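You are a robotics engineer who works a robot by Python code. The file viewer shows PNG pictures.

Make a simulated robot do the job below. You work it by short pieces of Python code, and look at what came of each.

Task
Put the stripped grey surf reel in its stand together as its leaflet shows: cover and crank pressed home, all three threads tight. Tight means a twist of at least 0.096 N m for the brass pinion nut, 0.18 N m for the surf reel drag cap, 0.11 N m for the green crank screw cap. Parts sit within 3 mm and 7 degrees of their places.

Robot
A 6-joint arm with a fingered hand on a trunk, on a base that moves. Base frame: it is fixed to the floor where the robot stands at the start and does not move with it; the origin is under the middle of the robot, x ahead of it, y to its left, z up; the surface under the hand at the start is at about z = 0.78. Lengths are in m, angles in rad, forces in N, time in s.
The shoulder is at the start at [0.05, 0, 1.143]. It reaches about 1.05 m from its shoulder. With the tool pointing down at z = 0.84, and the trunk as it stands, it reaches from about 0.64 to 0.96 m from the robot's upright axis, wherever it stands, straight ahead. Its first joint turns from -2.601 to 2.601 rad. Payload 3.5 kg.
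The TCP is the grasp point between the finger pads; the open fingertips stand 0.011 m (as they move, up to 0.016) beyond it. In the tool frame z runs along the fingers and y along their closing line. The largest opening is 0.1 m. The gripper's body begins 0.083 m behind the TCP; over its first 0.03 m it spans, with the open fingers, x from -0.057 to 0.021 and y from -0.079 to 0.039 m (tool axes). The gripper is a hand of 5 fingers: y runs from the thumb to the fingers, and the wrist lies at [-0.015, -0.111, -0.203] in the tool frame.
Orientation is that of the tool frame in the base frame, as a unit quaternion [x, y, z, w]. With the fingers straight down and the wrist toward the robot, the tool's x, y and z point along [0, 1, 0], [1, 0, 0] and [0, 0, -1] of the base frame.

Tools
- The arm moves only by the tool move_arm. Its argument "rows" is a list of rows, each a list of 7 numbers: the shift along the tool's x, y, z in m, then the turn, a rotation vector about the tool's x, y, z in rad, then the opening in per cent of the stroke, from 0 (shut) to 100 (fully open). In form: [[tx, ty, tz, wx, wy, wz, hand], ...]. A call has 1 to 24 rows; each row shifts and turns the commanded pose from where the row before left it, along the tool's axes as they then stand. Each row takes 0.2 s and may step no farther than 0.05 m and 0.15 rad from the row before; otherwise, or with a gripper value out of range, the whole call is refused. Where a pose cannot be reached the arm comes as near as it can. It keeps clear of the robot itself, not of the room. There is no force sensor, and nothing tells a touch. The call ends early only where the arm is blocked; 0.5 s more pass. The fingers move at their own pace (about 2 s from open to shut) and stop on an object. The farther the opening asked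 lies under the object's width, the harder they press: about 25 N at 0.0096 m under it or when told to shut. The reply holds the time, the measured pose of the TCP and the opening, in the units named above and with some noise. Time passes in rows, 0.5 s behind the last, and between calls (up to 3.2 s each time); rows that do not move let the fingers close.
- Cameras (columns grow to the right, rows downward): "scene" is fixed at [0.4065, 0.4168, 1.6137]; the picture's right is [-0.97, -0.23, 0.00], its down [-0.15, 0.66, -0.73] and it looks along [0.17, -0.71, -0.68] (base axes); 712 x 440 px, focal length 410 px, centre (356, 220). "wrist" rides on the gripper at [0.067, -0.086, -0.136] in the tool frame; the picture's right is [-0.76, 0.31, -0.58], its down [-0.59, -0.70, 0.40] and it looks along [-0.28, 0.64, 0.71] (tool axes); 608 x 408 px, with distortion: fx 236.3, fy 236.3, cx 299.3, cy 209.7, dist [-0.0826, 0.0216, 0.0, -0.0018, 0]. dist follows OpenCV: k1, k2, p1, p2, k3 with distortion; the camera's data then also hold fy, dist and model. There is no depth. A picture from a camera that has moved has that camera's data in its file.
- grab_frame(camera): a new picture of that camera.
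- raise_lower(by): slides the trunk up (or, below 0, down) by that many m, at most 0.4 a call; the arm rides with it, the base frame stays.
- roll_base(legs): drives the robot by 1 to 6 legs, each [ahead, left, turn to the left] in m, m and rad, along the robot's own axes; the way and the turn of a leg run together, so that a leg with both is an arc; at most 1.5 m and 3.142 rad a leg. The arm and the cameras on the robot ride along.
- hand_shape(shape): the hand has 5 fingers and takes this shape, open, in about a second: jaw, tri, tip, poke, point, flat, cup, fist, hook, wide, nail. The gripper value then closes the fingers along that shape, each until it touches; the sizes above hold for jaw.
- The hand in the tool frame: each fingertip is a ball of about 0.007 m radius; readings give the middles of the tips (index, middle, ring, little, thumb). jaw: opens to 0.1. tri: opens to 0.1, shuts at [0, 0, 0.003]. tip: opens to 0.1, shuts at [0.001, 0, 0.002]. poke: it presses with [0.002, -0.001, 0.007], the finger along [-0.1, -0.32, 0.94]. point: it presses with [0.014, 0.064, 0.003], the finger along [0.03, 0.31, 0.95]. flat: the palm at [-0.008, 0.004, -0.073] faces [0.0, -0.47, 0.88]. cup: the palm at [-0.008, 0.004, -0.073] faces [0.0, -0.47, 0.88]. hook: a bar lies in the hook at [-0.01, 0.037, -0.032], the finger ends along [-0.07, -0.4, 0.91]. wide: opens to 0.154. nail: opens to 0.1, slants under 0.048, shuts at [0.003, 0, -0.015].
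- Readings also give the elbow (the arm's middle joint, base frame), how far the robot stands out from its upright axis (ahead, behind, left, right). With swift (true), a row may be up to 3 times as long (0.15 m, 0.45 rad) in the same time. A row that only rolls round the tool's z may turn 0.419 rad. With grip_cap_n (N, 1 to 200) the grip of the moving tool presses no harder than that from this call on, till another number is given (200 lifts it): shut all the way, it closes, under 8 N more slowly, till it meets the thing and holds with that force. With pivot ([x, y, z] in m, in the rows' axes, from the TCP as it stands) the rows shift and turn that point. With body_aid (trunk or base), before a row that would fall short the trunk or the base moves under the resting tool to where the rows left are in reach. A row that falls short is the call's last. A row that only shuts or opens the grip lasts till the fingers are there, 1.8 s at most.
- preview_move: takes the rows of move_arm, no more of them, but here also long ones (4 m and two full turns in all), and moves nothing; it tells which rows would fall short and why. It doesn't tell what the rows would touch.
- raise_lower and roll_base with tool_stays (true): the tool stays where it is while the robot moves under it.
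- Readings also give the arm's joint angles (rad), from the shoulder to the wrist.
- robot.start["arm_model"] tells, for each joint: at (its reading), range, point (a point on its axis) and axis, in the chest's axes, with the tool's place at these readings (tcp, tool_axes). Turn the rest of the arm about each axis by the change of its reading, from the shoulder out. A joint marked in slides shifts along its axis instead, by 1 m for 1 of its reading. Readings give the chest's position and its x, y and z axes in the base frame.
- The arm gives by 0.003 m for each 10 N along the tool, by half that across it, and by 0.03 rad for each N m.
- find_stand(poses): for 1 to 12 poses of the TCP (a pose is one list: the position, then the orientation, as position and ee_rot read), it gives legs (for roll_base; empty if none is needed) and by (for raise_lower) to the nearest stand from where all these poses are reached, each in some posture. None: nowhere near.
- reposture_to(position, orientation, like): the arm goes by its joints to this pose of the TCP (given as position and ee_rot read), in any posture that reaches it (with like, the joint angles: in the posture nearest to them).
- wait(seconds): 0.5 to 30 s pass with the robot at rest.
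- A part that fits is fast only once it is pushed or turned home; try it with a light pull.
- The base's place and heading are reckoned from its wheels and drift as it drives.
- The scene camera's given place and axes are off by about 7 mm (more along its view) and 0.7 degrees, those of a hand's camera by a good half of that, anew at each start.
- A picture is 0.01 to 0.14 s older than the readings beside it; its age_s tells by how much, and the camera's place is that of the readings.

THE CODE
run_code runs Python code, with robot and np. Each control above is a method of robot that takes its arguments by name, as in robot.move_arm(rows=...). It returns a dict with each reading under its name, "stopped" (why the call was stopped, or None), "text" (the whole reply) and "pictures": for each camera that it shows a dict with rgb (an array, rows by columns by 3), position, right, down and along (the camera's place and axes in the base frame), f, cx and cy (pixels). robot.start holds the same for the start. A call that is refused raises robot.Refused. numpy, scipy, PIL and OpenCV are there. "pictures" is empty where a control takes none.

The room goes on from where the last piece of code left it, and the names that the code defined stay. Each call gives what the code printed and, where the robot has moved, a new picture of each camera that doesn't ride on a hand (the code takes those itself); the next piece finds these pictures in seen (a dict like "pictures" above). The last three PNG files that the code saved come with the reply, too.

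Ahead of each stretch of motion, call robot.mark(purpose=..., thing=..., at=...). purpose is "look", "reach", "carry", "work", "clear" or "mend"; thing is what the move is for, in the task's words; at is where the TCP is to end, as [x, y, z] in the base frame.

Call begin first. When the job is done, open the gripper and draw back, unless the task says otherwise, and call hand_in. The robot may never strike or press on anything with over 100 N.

Request:
begin()

```text
The code runs in /workdir/runs/start0.
clock: 0.0
position: [0.4174, -0.6169, 1.1575]
ee_rot: [0.707, 0.707, 0.0, 0.001]
grip_width: 0.0998
shape: jaw
fingertips: [[0.0067, 0.055, 0.0006], [-0.0104, 0.057, 0.0035], [-0.0279, 0.0571, 0.0001], [-0.0429, 0.0536, -0.0201], [-0.0003, -0.058, 0.0034]]
joint angles: [1.185, 1.881, 0.0, 0.234, 0.592, -1.599, -1.08]
elbow: [0.2723, -0.5425, 1.3315]
trunk travel left (down, up): [-0.638, 0.072]
robot x, y, heading: [0.0013, -0.0009, 0.002]
stands out: [0.488, 0.31, 0.31, 0.681]
chest position: [0.0005, -0.001, 1.1421]
chest axes: [[1.0, 0.0, -0.0001], [0.0, 1.0, 0.0008], [0.0001, -0.0008, 1.0]]
at 0 s; pictures: scene
```

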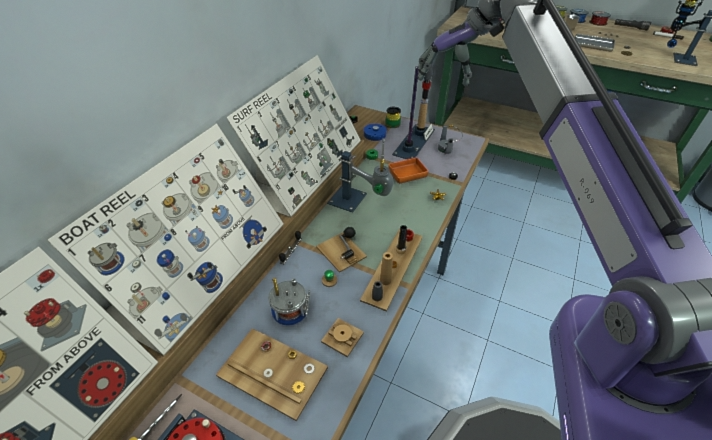

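```python
import json, os
from PIL import Image
st=robot.start
for k,v in st.items():
    if k not in('pictures',): print(k, v)
p=st['pictures']['scene']
print({k:v for k,v in p.items() if k!='rgb'})
r=robot.grab_frame(camera='wrist')
print(r['text'])
w=r['pictures']['wrist']
print({k:v for k,v in w.items() if k!='rgb'})
Image.fromarray(w['rgb']).resize((1216,816),Image.LANCZOS).save('w0.png')
Image.fromarray(p['rgb']).crop((200,30,520,330)).resize((1280,1200),Image.LANCZOS).save('s0.png')
print(os.getcwd(), os.listdir('.'))
```

```text
stopped None
text clock: 0.0
position: [0.4174, -0.6169, 1.1575]
ee_rot: [0.707, 0.707, 0.0, 0.001]
grip_width: 0.0998
shape: jaw
fingertips: [[0.0067, 0.055, 0.0006], [-0.0104, 0.057, 0.0035], [-0.0279, 0.0571, 0.0001], [-0.0429, 0.0536, -0.0201], [-0.0003, -0.058, 0.0034]]
joint angles: [1.185, 1.881, 0.0, 0.234, 0.592, -1.599, -1.08]
elbow: [0.2723, -0.5425, 1.3315]
trunk travel left (down, up): [-0.638, 0.072]
robot x, y, heading: [0.0013, -0.0009, 0.002]
stands out: [0.488, 0.31, 0.31, 0.681]
chest position: [0.0005, -0.001, 1.1421]
chest axes: [[1.0, 0.0, -0.0001], [0.0, 1.0, 0.0008], [0.0001, -0.0008, 1.0]]
clock 0.0
position [0.4174, -0.6169, 1.1575]
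ee_rot [0.707, 0.707, 0.0, 0.001]
grip_width 0.0998
shape jaw
fingertips [[0.0067, 0.055, 0.0006], [-0.0104, 0.057, 0.0035], [-0.0279, 0.0571, 0.0001], [-0.0429, 0.0536, -0.0201], [-0.0003, -0.058, 0.0034]]
joint angles [1.185, 1.881, 0.0, 0.234, 0.592, -1.599, -1.08]
elbow [0.2723, -0.5425, 1.3315]
trunk travel left (down, up) [-0.638, 0.072]
robot x, y, heading [0.0013, -0.0009, 0.002]
stands out [0.488, 0.31, 0.31, 0.681]
chest position [0.0005, -0.001, 1.1421]
chest axes [[1.0, 0.0, -0.0001], [0.0, 1.0, 0.0008], [0.0001, -0.0008, 1.0]]
arm_model {'at': [1.18508, 1.88164, 0.0, 0.23405, 0.59167, -1.59942, -1.08123], 'range': [[-2.56563, 2.56563], [0.66323, 2.40855], [0.0, 0.0], [0.0, 0.33161], [-2.86234, 2.86234], [-2.00713, 2.00713], [-3.00197, 3.00197]], 'point': [[0.0499, 0.0008, -0.1297], [0.0499, 0.001, 0.0003], [0.1788, -0.3165, 0.1107], [0.2698, -0.5405, 0.1886], [0.2698, -0.5405, 0.1886], [0.3056, -0.6287, 0.2193], [0.3448, -0.6288, 0.1673]], 'axis': [[0.0001, -0.0008, -1.0], [-0.9265, -0.3762, 0.0002], [0.0, 0.0, 0.0], [0.3582, -0.8819, 0.3066], [0.3582, -0.8819, 0.3066], [-0.7048, -0.4708, -0.5307], [0.6018, -0.0008, -0.7986]], 'slides': [False, False, False, True, False, False, False], 'tcp': [0.4169, -0.6139, 0.0163], 'tool_axes': [[0.0, 1.0, -0.001], [1.0, 0.0, 0.0], [0.0, -0.001, -1.0]]}
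{'position': array([0.4065, 0.4168, 1.6137]), 'right': array([-0.9742, -0.2259,  0.    ]), 'down': array([-0.154 ,  0.6643, -0.7314]), 'along': array([ 0.1652, -0.7125, -0.6819]), 'f': 409.7, 'cx': 356.0, 'cy': 220.0, 'age_s': 0.087}
taken
{'position': array([ 0.332 , -0.5492,  1.2918]), 'right': array([ 0.3066, -0.7578,  0.576 ]), 'down': array([-0.7026, -0.5884, -0.4001]), 'along': array([ 0.6421, -0.2821, -0.7129]), 'f': 236.3, 'cx': 299.3, 'cy': 209.7, 'fy': 236.3, 'dist': array([-0.0826,  0.0216,  0.    , -0.0018,  0.    ]), 'model': 'radial', 'age_s': 0.056}
/workdir/runs/start0 ['now.json', '.link', 's0.png', '.new', '.mark', '.shown', 'printed.txt', 'w0.png', 'pics']
at 0 s; pictures: w0.png, s0.png
```

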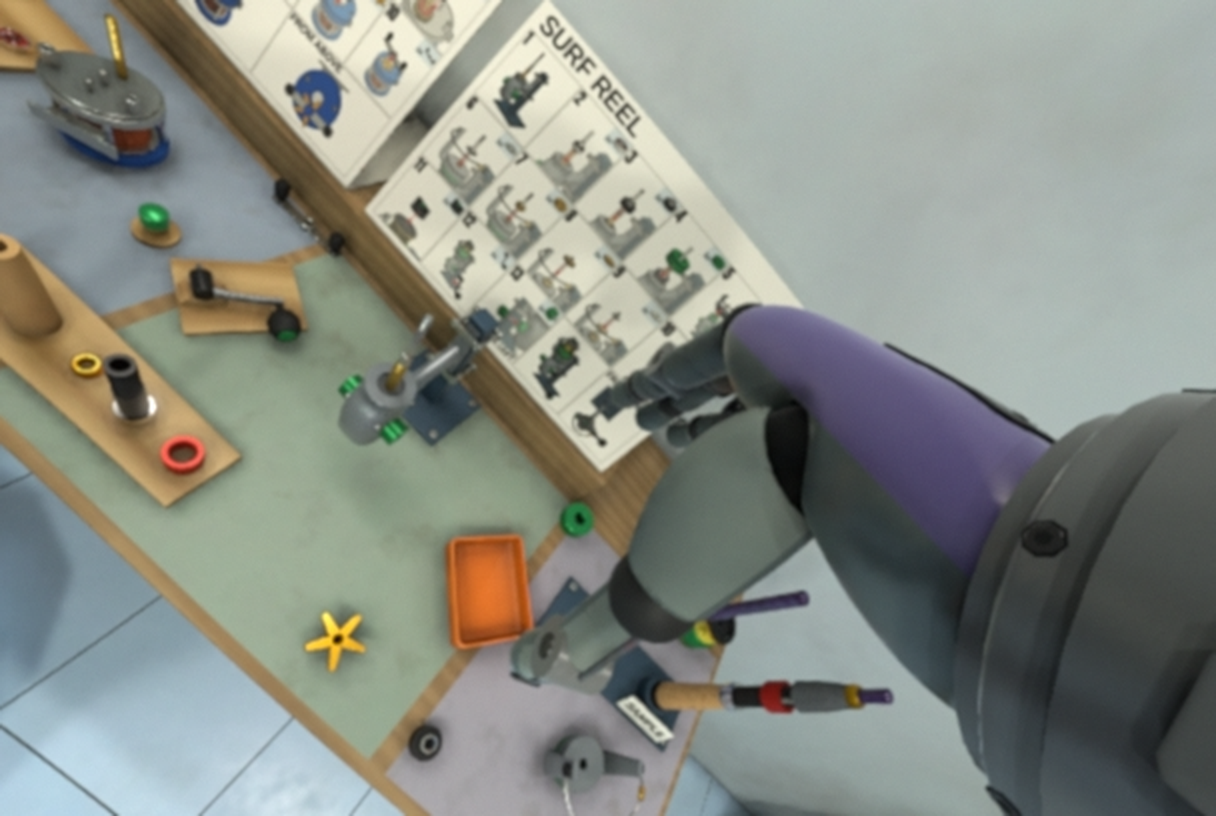

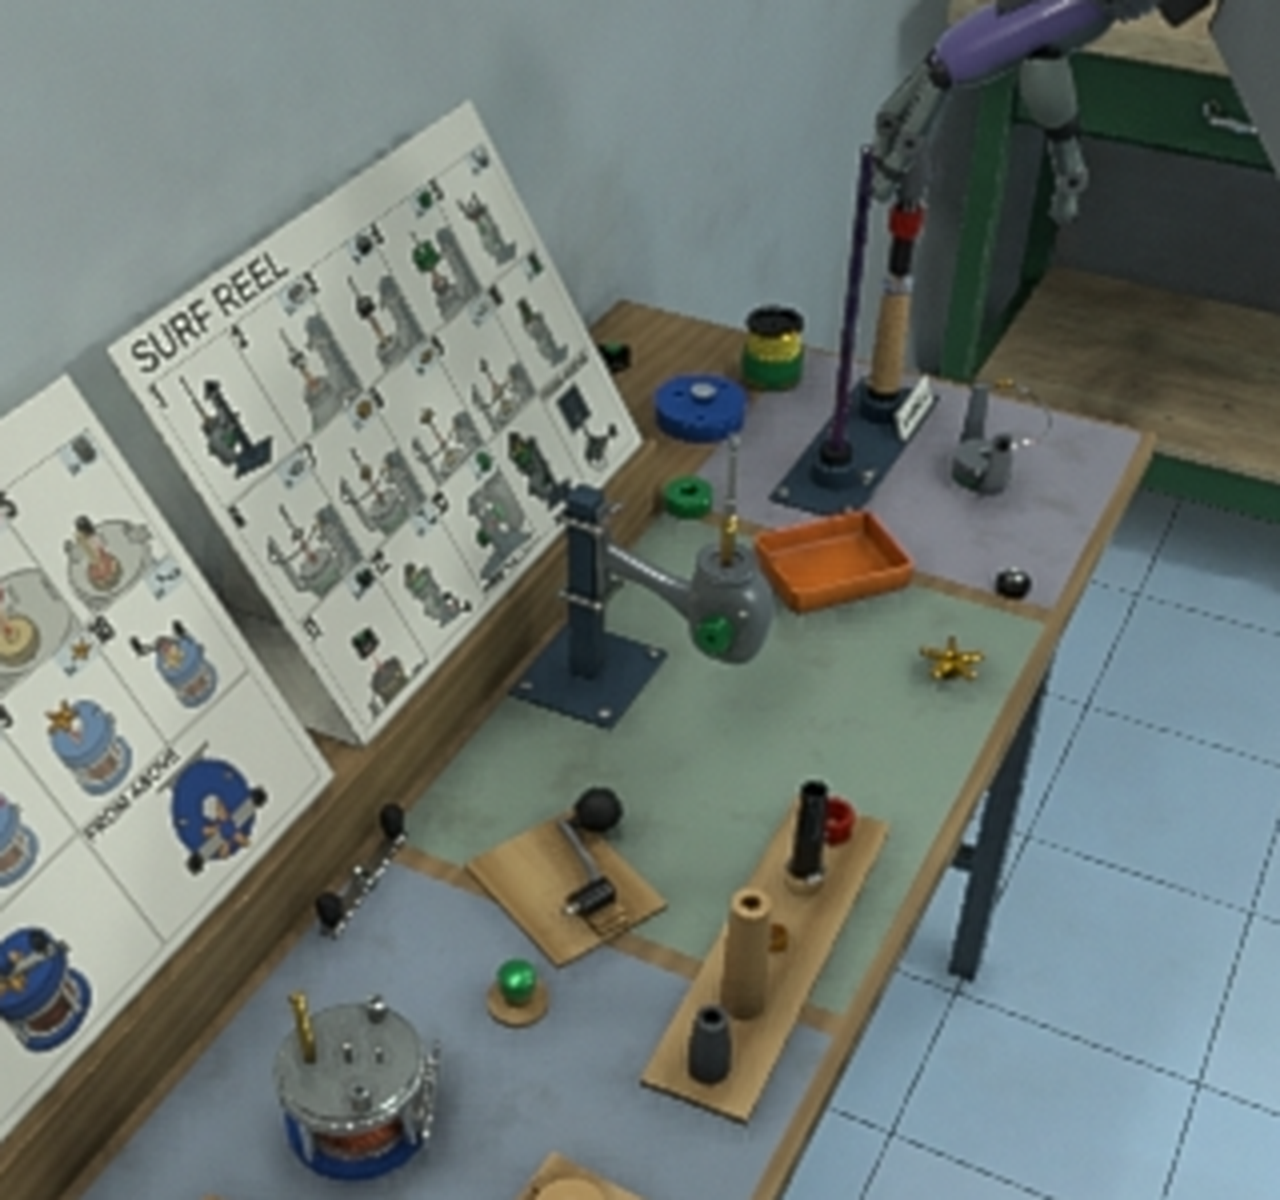

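```python
import cv2
from scipy.spatial.transform import Rotation as Rot
from PIL import ImageDraw
np.set_printoptions(precision=4,suppress=True,linewidth=160)
def grab(cam,n=1):
    ps=[robot.grab_frame(camera=cam)['pictures'][cam] for i in range(n)]
    p=dict(ps[-1]); p['rgb']=np.mean([q['rgb'].astype(float) for q in ps],0)
    for k in('position','right','down','along'): p[k]=np.mean([q[k] for q in ps],0)
    return p
def Rc(p):
    M=np.array([p['right'],p['down'],p['along']],float).T
    u,s,vt=np.linalg.svd(M); return u@vt
def KD(p):
    return np.array([[p['f'],0,p['cx']],[0,p.get('fy',p['f']),p['cy']],[0,0,1.]]), np.array(p.get('dist',np.zeros(5)),float)
def ray(p,u,v):
    K,D=KD(p)
    x=cv2.undistortPointsIter(np.array([[[u,v]]],float),K,D,None,None,(3,100,1e-10))[0,0]
    d=Rc(p)@np.array([x[0],x[1],1]); return d/np.linalg.norm(d)
def onz(p,u,v,z):
    d=ray(p,u,v); o=np.array(p['position']); return o+d*(z-o[2])/d[2]
def proj(p,X):
    X=np.atleast_2d(np.array(X,float)); K,D=KD(p)
    c=(X-p['position'])@Rc(p)
    return cv2.projectPoints(c,np.zeros(3),np.zeros(3),K,D)[0].reshape(-1,2)
def tri(obs):
    A=np.zeros((3,3));b=np.zeros(3)
    for p,u,v in obs:
        d=ray(p,u,v);M=np.eye(3)-np.outer(d,d);A+=M;b+=M@p['position']
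    X=np.linalg.solve(A,b)
    return X,[ (proj(p,X)[0]-[u,v]).round(2) for p,u,v in obs]
def crop(p,box,s,name,grid=0,pts=None,gamma=1.0):
    im=p['rgb'] if isinstance(p,dict) else p
    im=255*(np.clip(im,0,255)/255.)**gamma
    x0,y0,x1,y1=box
    I=Image.fromarray(im.astype(np.uint8)).crop(box).resize((int((x1-x0)*s),int((y1-y0)*s)),Image.BICUBIC)
    d=ImageDraw.Draw(I)
    if grid:
        for x in range(int(np.ceil(x0/grid))*grid,x1,grid):
            X=(x-x0+.5)*s; d.line([(X,0),(X,8)],fill=(255,255,0)); d.text((X+2,8),str(x),fill=(255,255,0))
            for y in range(int(np.ceil(y0/grid))*grid,y1,grid):
                Y=(y-y0+.5)*s; d.line([(X-2,Y),(X+2,Y)],fill=(255,255,0)); d.line([(X,Y-2),(X,Y+2)],fill=(255,255,0))
        for y in range(int(np.ceil(y0/grid))*grid,y1,grid):
            Y=(y-y0+.5)*s; d.line([(0,Y),(8,Y)],fill=(255,255,0)); d.text((10,Y-4),str(y),fill=(255,255,0))
    if pts is not None:
        for u,v in pts:
            X=(u-x0+.5)*s;Y=(v-y0+.5)*s; d.ellipse([X-1.5,Y-1.5,X+1.5,Y+1.5],fill=(255,0,255))
    if name: I.save(name)
    return I
S0=grab('scene',12); W0=grab('wrist',12)
crop(S0,(220,45,370,225),7,'a.png')
crop(S0,(340,90,500,220),8,'b.png',grid=20)
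crop(S0,(200,200,440,430),5,'c.png',grid=20)
print(robot.grab_frame(camera='scene')['text'])
```

```text
taken
at 0 s; pictures: a.png, b.png, c.png
```

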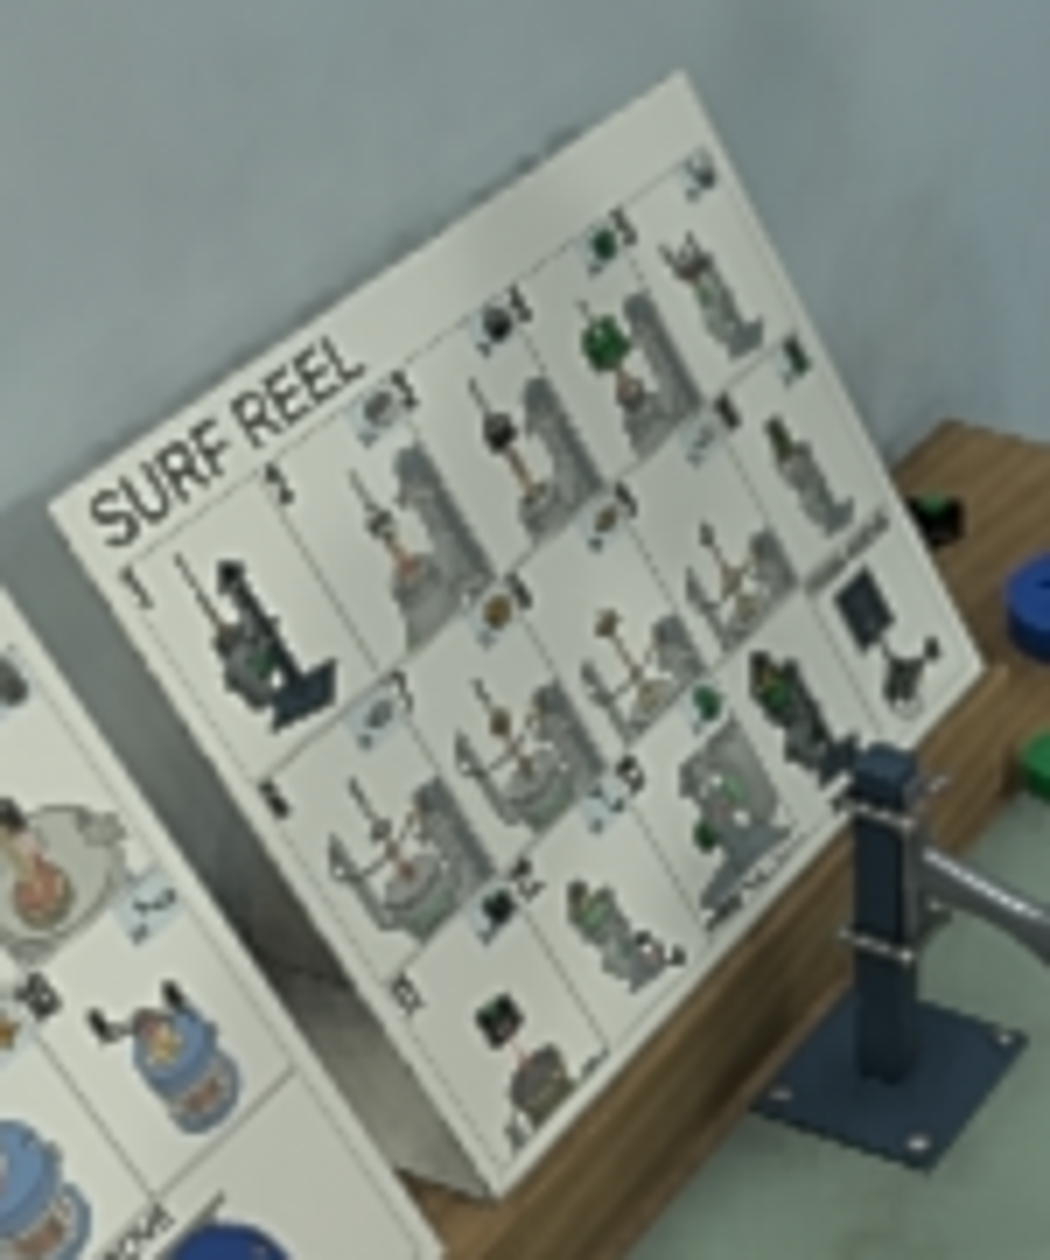

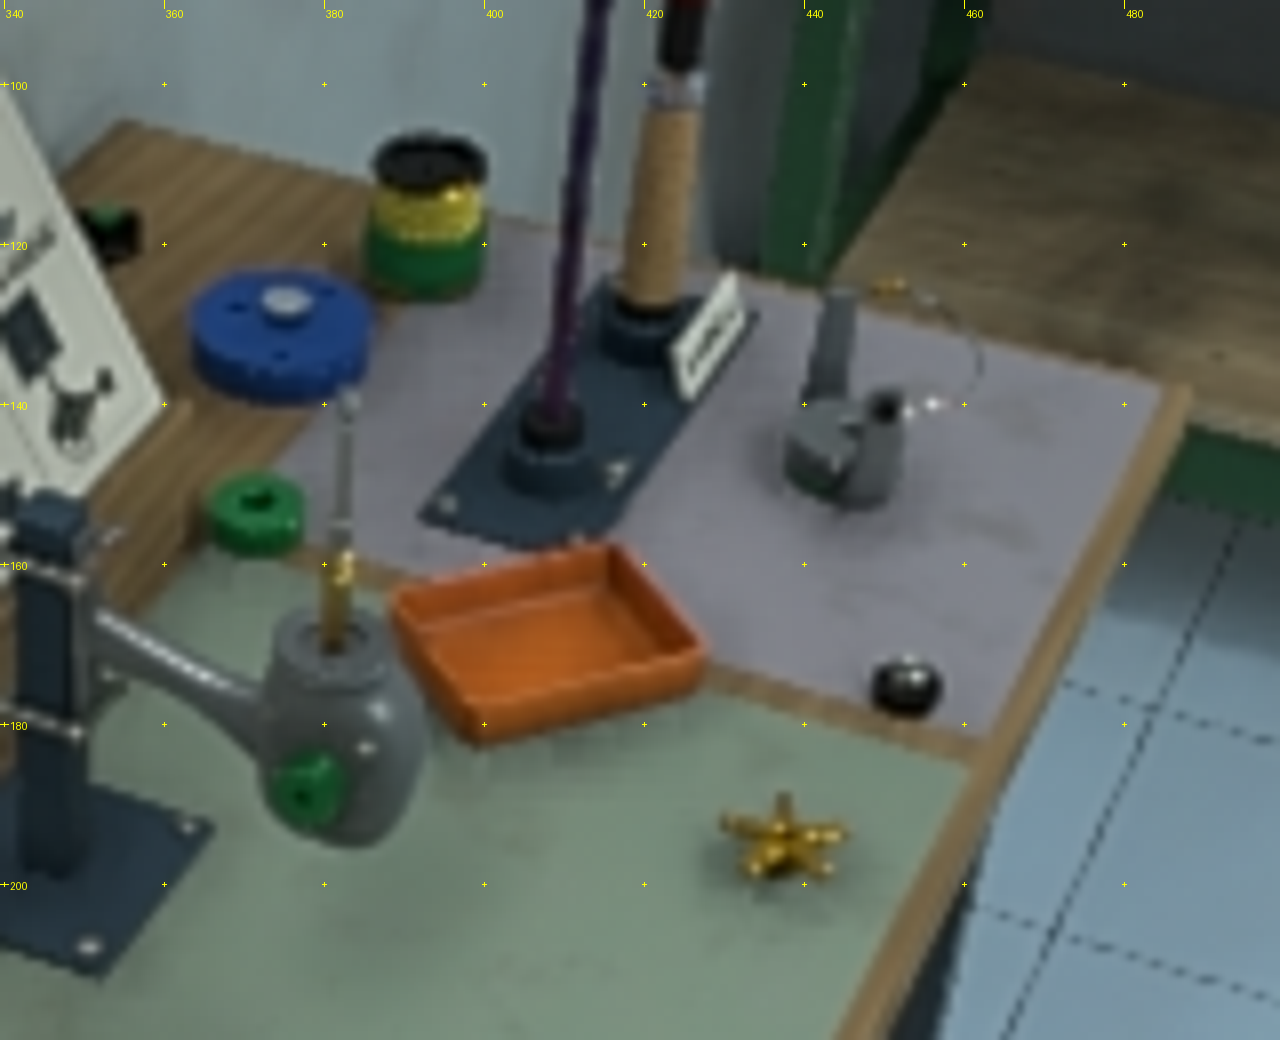

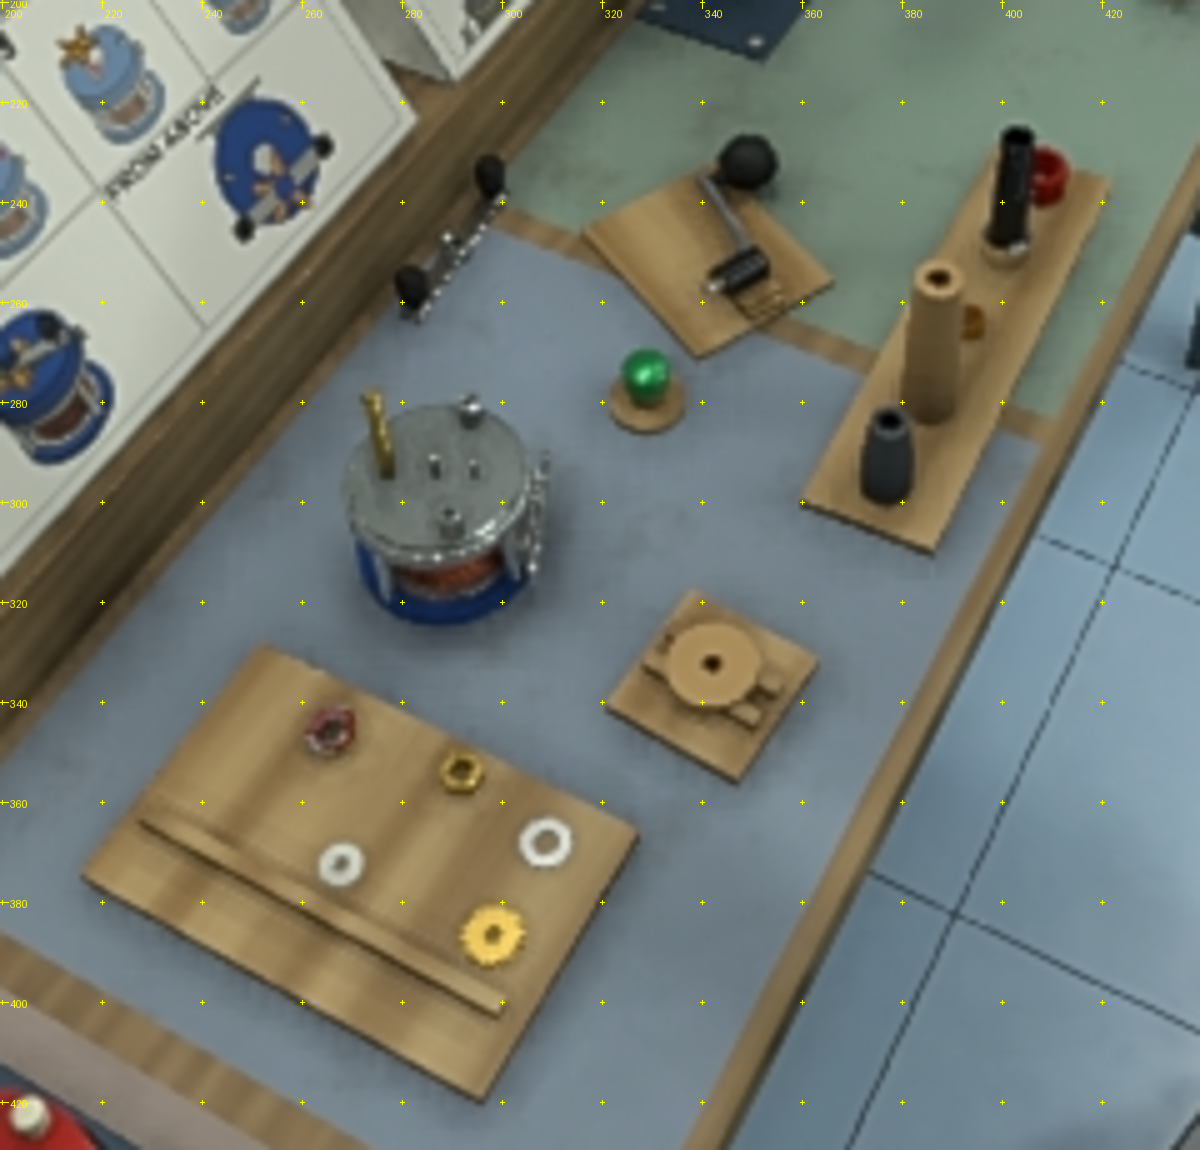

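```python
pts={'bearing':(265.5,346,.79),'nut':(292,354,.79),'washerL':(308.5,368,.79),'washerS':(267.5,372,.79),'gear':(298,386.5,.79),
'cover':(371.5,153.5,.79),'clutch':(452.5,175.5,.79),'rotor':(444.5,147,.79),'spool':(393,122,.79),'dragcap':(353,119,.79),'crankhub':(347.5,253.5,.80),'crankknob':(349,232,.80),'screwcap':(328.5,274.5,.81),
'standbase':(346,197,.785),'tabcorner':(488,138,.78),'tabcornerB':(355,104.5,.78),'edge':(337,428,.78),'leafBL':(291,215.5,.8),'leafBR':(360.5,140,.8),'rodA':(408,148,.8),'rodB':(421,131,.8),'star':(437,195,.79)}
for k,(u,v,z) in pts.items(): print(k,onz(S0,u,v,z))
crop(W0,(130,130,330,330),6,'a.png',grid=20)
crop(W0,(0,80,200,280),6,'b.png',grid=20)
crop(W0,(170,0,410,250),5,'c.png',grid=20)
```

```text
bearing [0.709  0.0005 0.79  ]
nut [0.6453 0.0055 0.79  ]
washerL [0.6002 0.0282 0.79  ]
washerS [0.6817 0.0563 0.79  ]
gear [0.6088 0.0714 0.79  ]
cover [ 0.6308 -0.7955  0.79  ]
clutch [ 0.3415 -0.7287  0.79  ]
rotor [ 0.38   -0.8968  0.79  ]
spool [ 0.5918 -1.0322  0.79  ]
dragcap [ 0.7519 -1.0194  0.79  ]
crankhub [ 0.5961 -0.3001  0.8   ]
crankknob [ 0.6117 -0.3805  0.8   ]
screwcap [ 0.6232 -0.2113  0.81  ]
standbase [ 0.6621 -0.5456  0.785 ]
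tabcorner [ 0.2231 -1.0127  0.78  ]
tabcornerB [ 0.7763 -1.1591  0.78  ]
edge [0.5111 0.1281 0.78  ]
leafBL [ 0.7946 -0.4091  0.8   ]
leafBR [ 0.6851 -0.8582  0.8   ]
rodA [ 0.5074 -0.8447  0.8   ]
rodB [ 0.4751 -0.9719  0.8   ]
star [ 0.3833 -0.6142  0.79  ]
at 0 s; pictures: a.png, b.png, c.png
```

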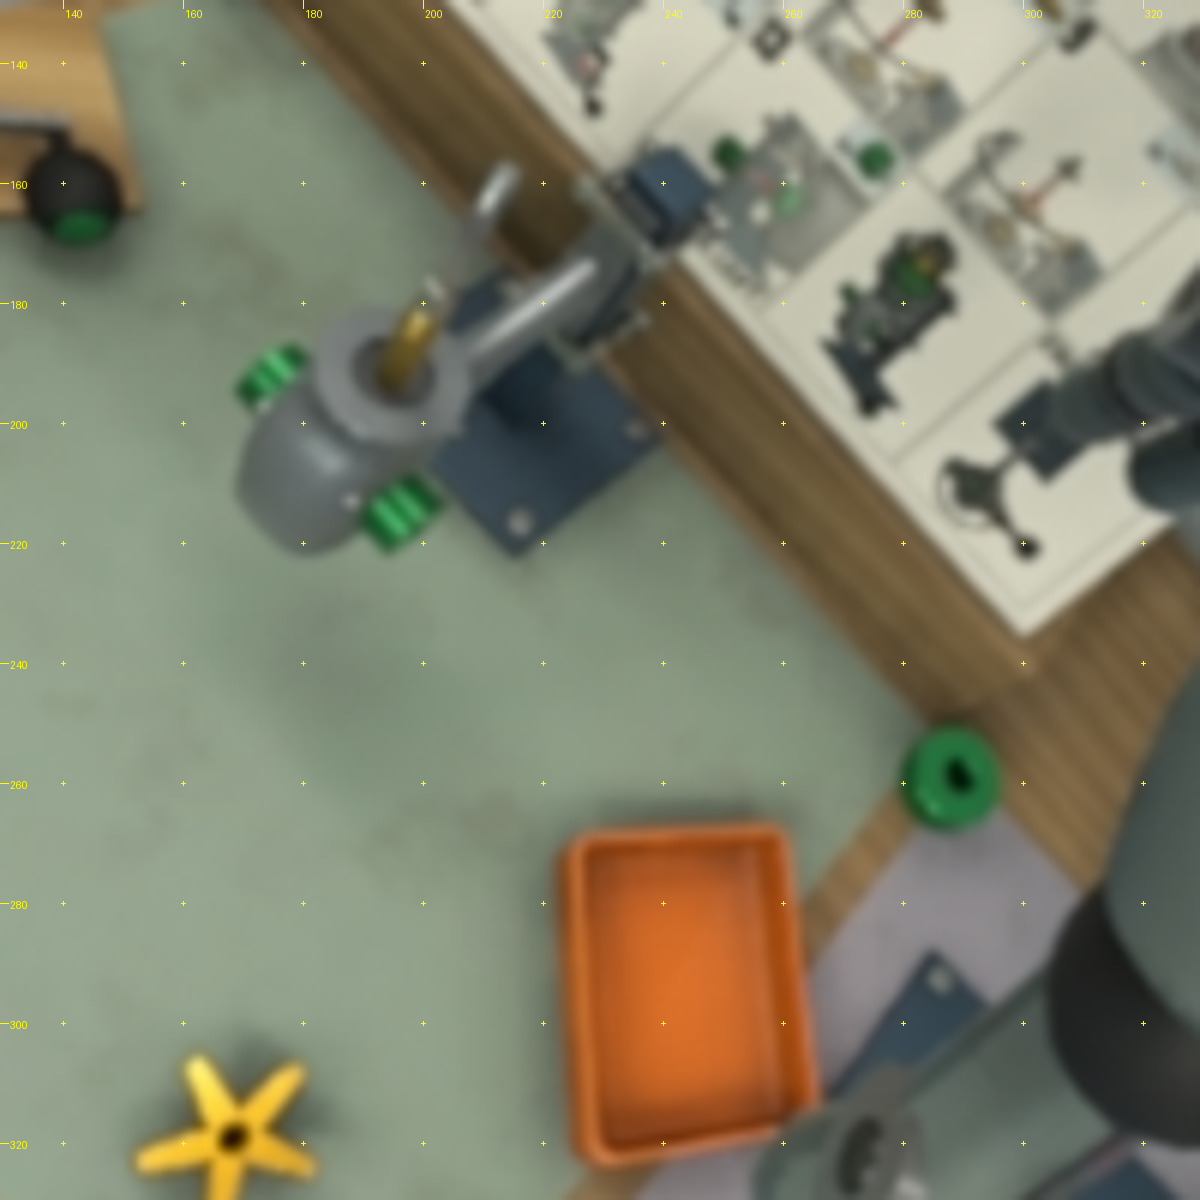

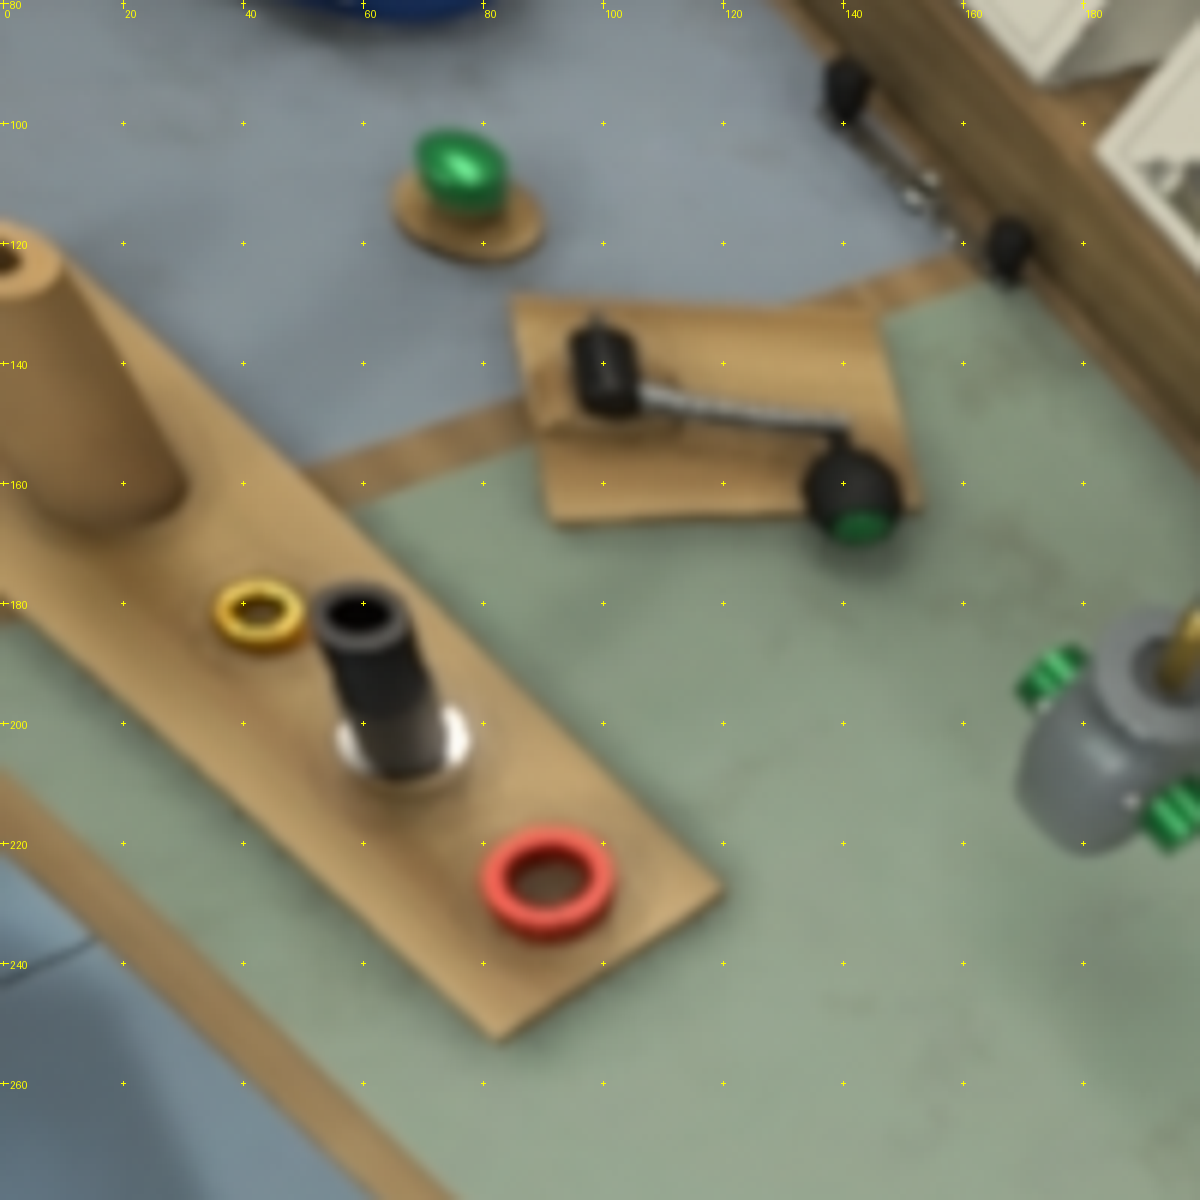

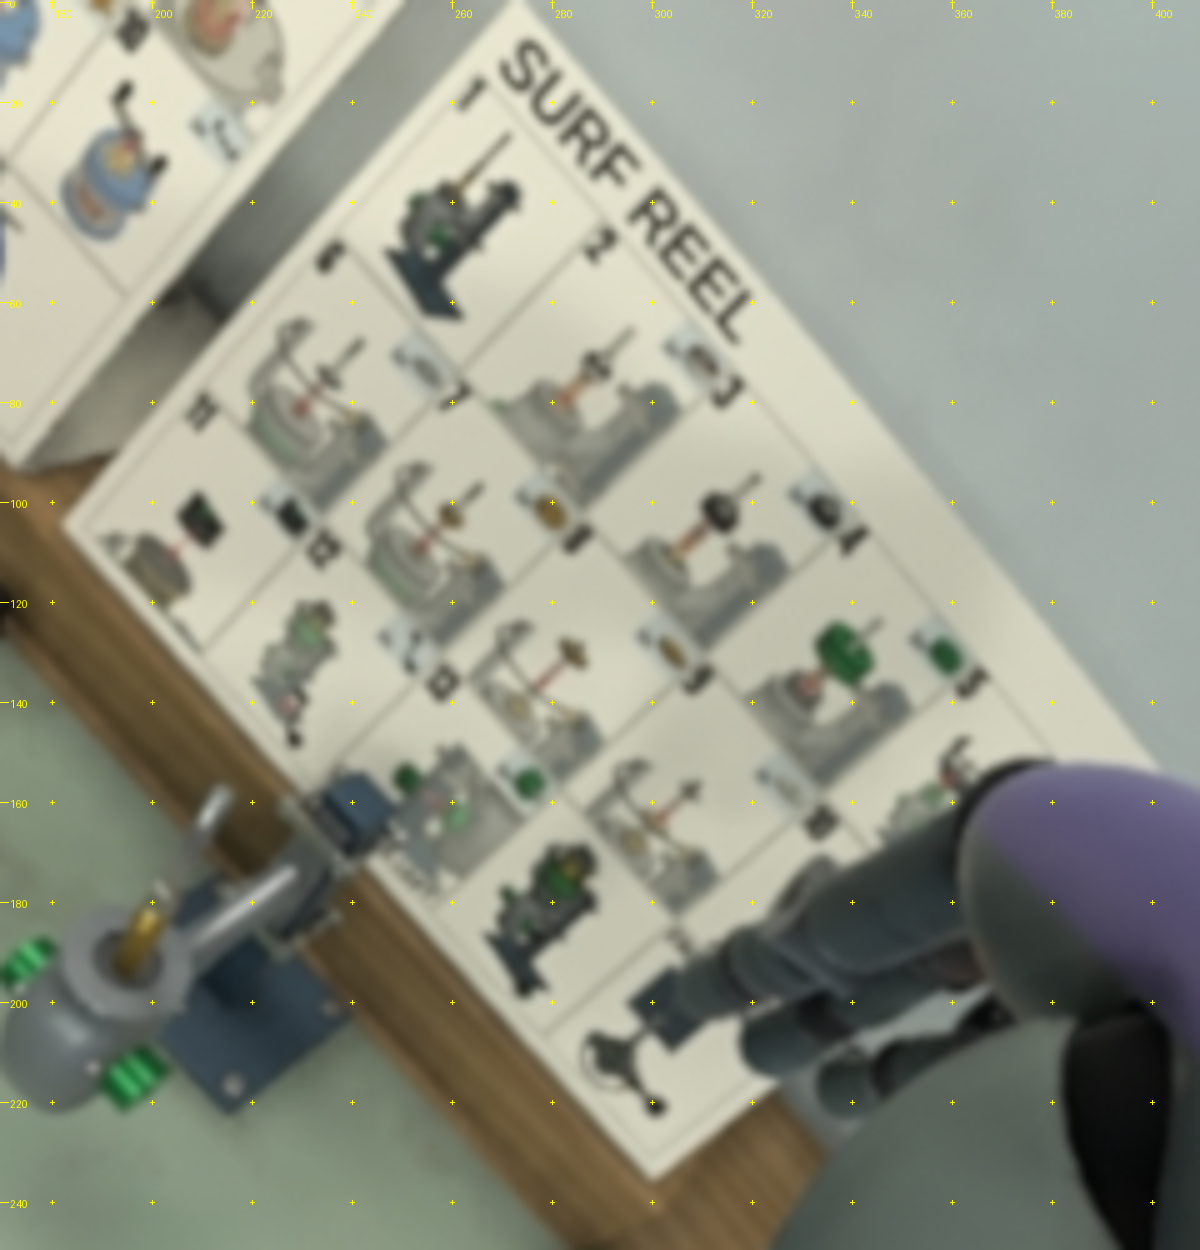

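```python
from scipy.optimize import least_squares
AM=robot.start['arm_model']
Q0=np.array(AM['at']);PT=np.array(AM['point']);AX=np.array(AM['axis']);RG=np.array(AM['range'])
T0=np.eye(4);u_,s_,vt_=np.linalg.svd(np.array(AM['tool_axes']).T);T0[:3,:3]=u_@vt_;T0[:3,3]=AM['tcp']
def jointT(i,d):
    T=np.eye(4)
    if i==2: return T
    a=AX[i]/np.linalg.norm(AX[i])
    if AM['slides'][i]: T[:3,3]=a*d
    else:
        R=Rot.from_rotvec(a*d).as_matrix();T[:3,:3]=R;T[:3,3]=PT[i]-R@PT[i]
    return T
def fk(q,pts=False):
    T=np.eye(4);P=[]
    for i in range(7):
        P.append((T@np.r_[PT[i],1])[:3]); T=T@jointT(i,q[i]-Q0[i])
    return (T@T0,P) if pts else T@T0
def chestT(x=0,y=0,h=0,z=1.1421):
    T=np.eye(4);T[:3,:3]=Rot.from_euler('z',h).as_matrix();T[:3,3]=[x,y,z];return T
IDX=[0,1,3,4,5,6]
def ik(pos,R,C,q0):
    Td=np.eye(4);Td[:3,:3]=R;Td[:3,3]=pos;Td=np.linalg.inv(C)@Td
    def f(x):
        q=np.zeros(7);q[IDX]=x;T=fk(q)
        return np.r_[T[:3,3]-Td[:3,3],0.3*Rot.from_matrix(T[:3,:3]@Td[:3,:3].T).as_rotvec()]
    x0=np.clip(np.array(q0)[IDX],RG[IDX,0]+1e-4,RG[IDX,1]-1e-4)
    s=least_squares(f,x0,bounds=(RG[IDX,0],RG[IDX,1]),xtol=1e-7,ftol=1e-9)
    q=np.zeros(7);q[IDX]=s.x;return q,np.linalg.norm(s.fun)
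# wrist centre
def closest(p1,a1,p2,a2):
    t=np.linalg.lstsq(np.c_[a1,-a2],p2-p1,rcond=None)[0];return p1+t[0]*a1,p2+t[1]*a2
print(closest(PT[4],AX[4],PT[5],AX[5]),closest(PT[5],AX[5],PT[6],AX[6]))
Ti=np.linalg.inv(T0)
print('wrist in tool',(Ti@np.r_[PT[5],1])[:3],(Ti@np.r_[PT[6],1])[:3],'axis7 in tool',Ti[:3,:3]@AX[6])
print('len',np.linalg.norm(PT[5]-PT[1]))
for nm,a,b in [('shafttop',(383,139),(214,158)),('housing',(381,168.5),(195,192)),('leafBL',(291,215.5),(182,104)),('leafBR',(360.5,140),(300,235.5)),('leafTL',(227,117),(273,-1)),('star',(437.3,193.5),(168.3,318.7)),('cover',(371.7,152),(289,258.5)),('scap',(328.7,274),(76,107)),('platecorner',(366,193),(240,202)),('platecorner2',(352,211.5),(215.3,222.3)),('posttop',(346,153.5),(241.5,160)),('knob',(349.3,232),(141.7,162))]:
    print(nm,tri([(S0,*a),(W0,*b)]))
```

```text
(array([ 0.3056, -0.6287,  0.2193]), array([ 0.3056, -0.6287,  0.2193])) (array([ 0.3056, -0.6287,  0.2193]), array([ 0.3056, -0.6287,  0.2193]))
wrist in tool [-0.015  -0.1113 -0.203 ] [-0.0151 -0.0721 -0.151 ] axis7 in tool [-0.      0.6018  0.7986]
len 0.7140487238277231
shafttop (array([ 0.5473, -0.5105,  1.0323]), [array([0.42, 0.45]), array([ 0.98, -0.72])])
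housing (array([ 0.5472, -0.5112,  0.9355]), [array([0.9 , 0.73]), array([ 1.59, -1.28])])
leafBL (array([ 0.7645, -0.3491,  0.8565]), [array([0.76, 0.82]), array([ 1.08, -0.75])])
leafBR (array([ 0.6579, -0.749 ,  0.8655]), [array([0.96, 1.2 ]), array([ 1.68, -1.3 ])])
leafTL (array([ 0.9126, -0.3859,  1.1135]), [array([0.84, 2.14]), array([ 2.14, -1.71])])
star (array([ 0.383 , -0.5996,  0.8077]), [array([0.14, 0.04]), array([ 0.19, -0.23])])
cover (array([ 0.6215, -0.7695,  0.81  ]), [array([1.08, 1.09]), array([ 1.61, -1.42])])
scap (array([ 0.6234, -0.2166,  0.8046]), [array([0.39, 0.26]), array([ 0.57, -0.32])])
platecorner (array([ 0.6275, -0.5782,  0.8128]), [array([-7.  , -7.65]), array([-11.85,   8.16])])
platecorner2 (array([ 0.648 , -0.5765,  0.697 ]), [array([0.75, 0.58]), array([ 0.91, -0.79])])
posttop (array([ 0.6544, -0.5372,  0.9508]), [array([0.93, 1.14]), array([ 1.77, -1.3 ])])
knob (array([ 0.6084, -0.3763,  0.8035]), [array([0.45, 0.32]), array([ 0.64, -0.46])])
at 0 s; pictures: none, as the robot has not moved
```

```python
from scipy.spatial.transform import Slerp
from matplotlib.path import Path as MPath
```

```text
Traceback (most recent call last):
  File "code5", line 3, in <module>
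    from matplotlib.path import Path as MPath
ModuleNotFoundError: No module named 'matplotlib'
at 0 s; pictures: none, as the robot has not moved
```

```python
RD=np.array([[0,1,0],[1,0,0],[0,0,-1.]]).T
def Rz(a): return Rot.from_euler('z',a,degrees=True).as_matrix()
def Rx(a): return Rot.from_euler('x',a,degrees=True).as_matrix()
def Ry(a): return Rot.from_euler('y',a,degrees=True).as_matrix()
def Rtool(yaw,tx=0,ty=0): return Rz(yaw)@RD@Rx(tx)@Ry(ty)
Rm0=Rot.from_quat(robot.start['ee_rot']).as_matrix()
raw=[robot.grab_frame(camera='wrist')['pictures']['wrist'] for i in range(6)]
print([ (q['position'],q['along']) for q in raw])
CP0=Rm0.T@(W0['position']-np.array(robot.start['position'])); CR0=Rm0.T@Rc(W0)
print(CP0,CR0.T)
def vcam(pos,R):
    M=R@CR0; return dict(position=np.array(pos)+R@CP0,right=M[:,0],down=M[:,1],along=M[:,2],f=236.3,fy=236.3,cx=299.3,cy=209.7,dist=W0['dist'])
LBL=np.array([0.7645,-0.3491,0.859]);LBR=np.array([0.6579,-0.749,0.863]);LTL=np.array([0.9126,-0.3859,1.1135])
LU=LBR-LBL;LV=LTL-LBL;LN=np.cross(LU,LV);LN/=np.linalg.norm(LN);print(LN)
free=np.array([(8,8),(600,8),(600,170),(370,140),(290,190),(290,240),(245,320),(245,400),(8,400)],np.float32)
HANDP=np.array([[.006,.06,.005],[-.043,.054,-.02],[-.028,.06,0],[0,-.062,.005],[0,.06,-.06],[-.05,.04,-.08],[0,-.07,-.08],[.067,-.086,-.136],[-.015,-.111,-.2]])
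def cost(x,us,ret=False):
    pos=x[:3];R=Rtool(*(x[3:]*100));c=vcam(pos,R)
    G=np.array([LBL+u*LU+v*LV for u in us for v in(0.03,.45,.88)])
    if ((G-c['position'])@c['along']).min()<.03: return 1e3
    a=proj(c,G);b=proj(c,G+LU/np.linalg.norm(LU)*1e-3)-a;d=proj(c,G+LV/np.linalg.norm(LV)*1e-3)-a
    res=np.array([np.linalg.svd(np.c_[bb,dd])[1][1] for bb,dd in zip(b,d)])
    out=sum(max(0,-cv2.pointPolygonTest(free,(float(u),float(v)),True)) for u,v in a)
    H=pos+HANDP@R.T
    cl=((H-LBL)@LN).min(); zmin=H[:,2].min()
    pen=max(0,.07-cl)*50+max(0,1.075-zmin)*50+out*.01+0.15*(x[3:]**2).sum()
    if ret: return res,out,cl,zmin
    return -res.min()-.3*res.mean()+pen
from scipy.optimize import minimize
for us in([.02,.5,.98],[.45,.7,.98],[.02,.3,.58]):
    best=None
    for x0 in([.6,-.65,1.12,-.3,-.2,0],[.62,-.55,1.12,-.2,.2,0],[.62,-.6,1.12,-.1,.3,.2]):
        s=minimize(cost,x0,args=(us,),method='Nelder-Mead',options=dict(maxfev=1500,initial_simplex=np.array([x0]+[np.array(x0)+np.eye(6)[i]*(.04 if i<3 else .15) for i in range(6)])))
        if best is None or s.fun<best.fun: best=s
    print(us,best.x,cost(best.x,us,True), ik(best.x[:3],Rtool(*(best.x[3:]*100)),chestT(),Q0))
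```

```text
[(array([ 0.332 , -0.5492,  1.2918]), array([ 0.6421, -0.2821, -0.7129])), (array([ 0.332 , -0.5492,  1.2918]), array([ 0.6421, -0.2821, -0.7129])), (array([ 0.332 , -0.5492,  1.2918]), array([ 0.6421, -0.2821, -0.7129])), (array([ 0.332 , -0.5492,  1.2918]), array([ 0.6421, -0.2821, -0.7129])), (array([ 0.332 , -0.5492,  1.2918]), array([ 0.6421, -0.2821, -0.7129])), (array([ 0.332 , -0.5492,  1.2918]), array([ 0.6421, -0.2821, -0.7129]))]
[ 0.0675 -0.0852 -0.1345] [[-0.7586  0.3074 -0.5745]
 [-0.5878 -0.7032  0.3999]
 [-0.281   0.6411  0.7142]]
[-0.8275  0.2257  0.5142]
[0.02, 0.5, 0.98] [ 0.5771 -0.7385  1.1009 -0.0479 -0.1931  0.0452] (array([0.6684, 0.6563, 0.6371, 0.6525, 0.659 , 0.6366, 0.6367, 0.6558, 0.6388]), 0, np.float64(0.14798672516807893), np.float64(1.0756837881128707)) (array([ 1.1314,  1.701 ,  0.    ,  0.3316,  0.9033, -1.2329, -1.1176]), np.float64(0.024251229919228342))
[0.45, 0.7, 0.98] [ 0.6162 -0.8099  1.0976  0.0452 -0.1676 -0.1036] (array([0.8343, 0.804 , 0.7523, 0.8103, 0.8023, 0.7549, 0.7749, 0.7885, 0.7522]), 0.0025429725646972656, np.float64(0.09953401203649696), np.float64(1.0750103109291957)) (array([ 1.0998,  1.69  ,  0.    ,  0.3316,  0.8404, -1.0525, -1.3516]), np.float64(0.07477740833074219))
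[0.02, 0.3, 0.58] [ 0.7018 -0.6209  1.0981  0.0301 -0.1719 -0.0496] (array([0.8634, 0.8442, 0.8015, 0.8372, 0.856 , 0.8257, 0.8015, 0.8402, 0.8279]), 0, np.float64(0.07015569759982129), np.float64(1.0750107668883864)) (array([ 0.9127,  1.7166,  0.    ,  0.3225,  0.7664, -1.1292, -1.1054]), np.float64(7.674590061117309e-09))
at 0 s; pictures: none, as the robot has not moved
```

```python
from scipy.spatial.transform import Slerp
class S: pass
S.p=np.array(robot.start['position']); S.R=RD.copy(); S.g=100.; S.last=robot.start; S.log=[]
def meas(r=None):
    r=r or S.last; return np.array(r['position']),Rot.from_quat(r['ee_rot']).as_matrix()
def curC():
    C=np.eye(4);M=np.array(S.last['chest axes']).T;u,s,vt=np.linalg.svd(M);C[:3,:3]=u@vt;C[:3,3]=S.last['chest position'];return C
def report(r,short=False):
    S.last=r; p,R=meas(r)
    e=Rot.from_matrix(R@S.R.T).as_rotvec()
    print('t',r['clock'],'pos',p,'err mm',((p-S.p)*1e3).round(1),'rot err deg',np.degrees(e).round(2),'w',r['grip_width'],'stop',r['stopped'])
    if not short: print('   q',r['joint angles'],'chest',r['chest position'])
    if r['stopped']: print(r['text'])
def plan(wps,v=0.04,w=0.12,blend=0.04,ease=True,p0=None,R0=None,g0=None):
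    P=[S.p if p0 is None else p0];Rs=[S.R if R0 is None else R0];G=[S.g if g0 is None else g0];V=[v]
    for wp in wps:
        P.append(np.array(wp[0],float));Rs.append(Rs[-1] if len(wp)<2 or wp[1] is None else wp[1]);G.append(G[-1] if len(wp)<3 or wp[2] is None else wp[2]);V.append(v if len(wp)<4 else wp[3])
    n=len(P);sl=Slerp(np.arange(n),Rot.from_matrix(np.array(Rs)));P=np.array(P)
    L=np.linalg.norm(np.diff(P,axis=0),axis=1)
    s=np.linspace(0,n-1,200*(n-1)+1)
    X=np.array([np.interp(s,np.arange(n),P[:,k]) for k in range(3)]).T
    for i in range(1,n-1):
        if min(L[i-1],L[i])<1e-6 or blend<=0: continue
        b=min(blend,.45*L[i-1],.45*L[i]);a0=i-b/L[i-1];a1=i+b/L[i]
        A=P[i]+(P[i-1]-P[i])*b/L[i-1];B=P[i]+(P[i+1]-P[i])*b/L[i]
        m=(s>a0)&(s<a1);t=np.where(s[m]<i,.5*(s[m]-a0)/(i-a0),.5+.5*(s[m]-i)/(a1-i))[:,None]
        X[m]=(1-t)**2*A+2*t*(1-t)*P[i]+t*t*B
    RR=sl(s);vv=np.array(V)[np.clip(np.ceil(s[1:]-1e-9).astype(int),1,n-1)]
    dt=np.maximum(np.linalg.norm(np.diff(X,axis=0),axis=1)/vv,(RR[1:]*RR[:-1].inv()).magnitude()/w)+1e-9
    T=np.r_[0,np.cumsum(dt)];tot=T[-1]
    if ease and tot>2.5:
        N=int(np.ceil(tot+1.0));wt=np.ones(N);wt[0]=.55;wt[-1]=.45
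    else:
        N=max(1,int(np.ceil(tot-1e-6)));wt=np.ones(N)
    ts=np.cumsum(wt)/wt.sum()*tot
    ss=np.clip(np.interp(ts,T,s),0,n-1);ss[-1]=n-1
    return [(np.array([np.interp(q,s,X[:,k]) for k in range(3)]),sl(q).as_matrix(),float(np.interp(q,np.arange(n),G))) for q in ss]
def torows(seq,p=None,R=None):
    p=S.p if p is None else p;R=S.R if R is None else R;rows=[]
    for pp,RR,g in seq:
        rows.append([*(R.T@(pp-p)),*Rot.from_matrix(R.T@RR).as_rotvec(),float(np.clip(g,0,100))]);p,R=pp,RR
    return [[float(x) for x in r] for r in rows]
def check(seq,C=None,q=None,verbose=True):
    C=curC() if C is None else C;q=np.array(S.last['joint angles']) if q is None else q;Q=[];E=[]
    for p,R,g in seq:
        q,e=ik(p,R,C,q);Q.append(q);E.append(e)
    Q=np.array(Q)
    if verbose: print('n',len(seq),'max ik err',round(max(E),4),'qmin',Q.min(0).round(2),'qmax',Q.max(0).round(2),'max dq',np.abs(np.diff(Q,axis=0)).max().round(2) if len(Q)>1 else 0)
    return max(E),Q
def run(seq,short=False,**kw):
    for i in range(0,len(seq),24):
        ch=seq[i:i+24];r=robot.move_arm(rows=torows(ch),**kw)
        S.p,S.R,S.g=ch[-1][0].copy(),ch[-1][1].copy(),ch[-1][2];report(r,short)
        if r['stopped']:
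            S.p,S.R=meas(r);break
    return r
def go(wps,kw={},short=False,**k):
    seq=plan(wps,**k);e,Q=check(seq,verbose=False)
    if e>2e-3: check(seq);raise Exception('out of reach')
    return run(seq,short,**kw)
def grip(g,n=1,**kw): return run([(S.p,S.R,g)]*n,True,**kw)
def mark(purpose,thing,at): robot.mark(purpose=purpose,thing=thing,at=[round(float(x),4) for x in at])
PICS={}
def wpic(name,n=8):
    p=grab('wrist',n);p['tcp'],p['Rt']=meas();p['cp']=S.p.copy();p['cR']=S.R.copy();p['q']=np.array(S.last['joint angles']);p['C']=curC();p['tips']=np.array(S.last['fingertips']);p['w']=S.last['grip_width'];p['base']=S.last['robot x, y, heading'];PICS[name]=p;return p
def rectify(p,name,s=3.0,u0=0,u1=1,v0=0,v1=1):
    Wd=int(np.linalg.norm(LU)*1000*s*(u1-u0));H=int(np.linalg.norm(LV)*1000*s*(v1-v0))
    uu,vv=np.meshgrid(np.linspace(u0,u1,Wd),np.linspace(v1,v0,H))
    X=LBL+uu.reshape(-1,1)*LU+vv.reshape(-1,1)*LV
    c=(X-p['position'])@Rc(p);x=c[:,0]/c[:,2];y=c[:,1]/c[:,2];r2=x*x+y*y;D=KD(p)[1]
    k=1+D[0]*r2+D[1]*r2*r2;xd=x*k+D[3]*(r2+2*x*x);yd=y*k+2*D[3]*x*y
    im=cv2.remap(p['rgb'].astype(np.float32),(xd*p['f']+p['cx']).reshape(H,Wd).astype(np.float32),(yd*p['f']+p['cy']).reshape(H,Wd).astype(np.float32),cv2.INTER_CUBIC)
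    Image.fromarray(np.clip(im,0,255).astype(np.uint8)).save(name)
def sharp(p,sig=1.0,k=1.2):
    q=dict(p);q['rgb']=np.clip(p['rgb']+k*(p['rgb']-cv2.GaussianBlur(p['rgb'],(0,0),sig)),0,255);return q
wpic('w0',12)
tgt=np.array([0.635,-0.68,1.105])
mark('look','surf reel leaflet',tgt)
go([(tgt,Rtool(-3,-18,0))])
p=wpic('w1',12)
crop(p,(0,0,608,408),2,'a.png')
rectify(sharp(p),'b.png',3.2,-.03,1.03,-.05,1.03)
```

```text
t 2.5 pos [ 0.6334 -0.6792  1.1043] err mm [-1.6  0.8 -0.7] rot err deg [0.13 0.26 0.15] w 0.0998 stop None
   q [1.026, 1.723, 0.0, 0.33, 0.813, -1.197, -1.075] chest [0.0009, -0.0011, 1.1421]
at 3 s; pictures: scene, a.png, b.png
```

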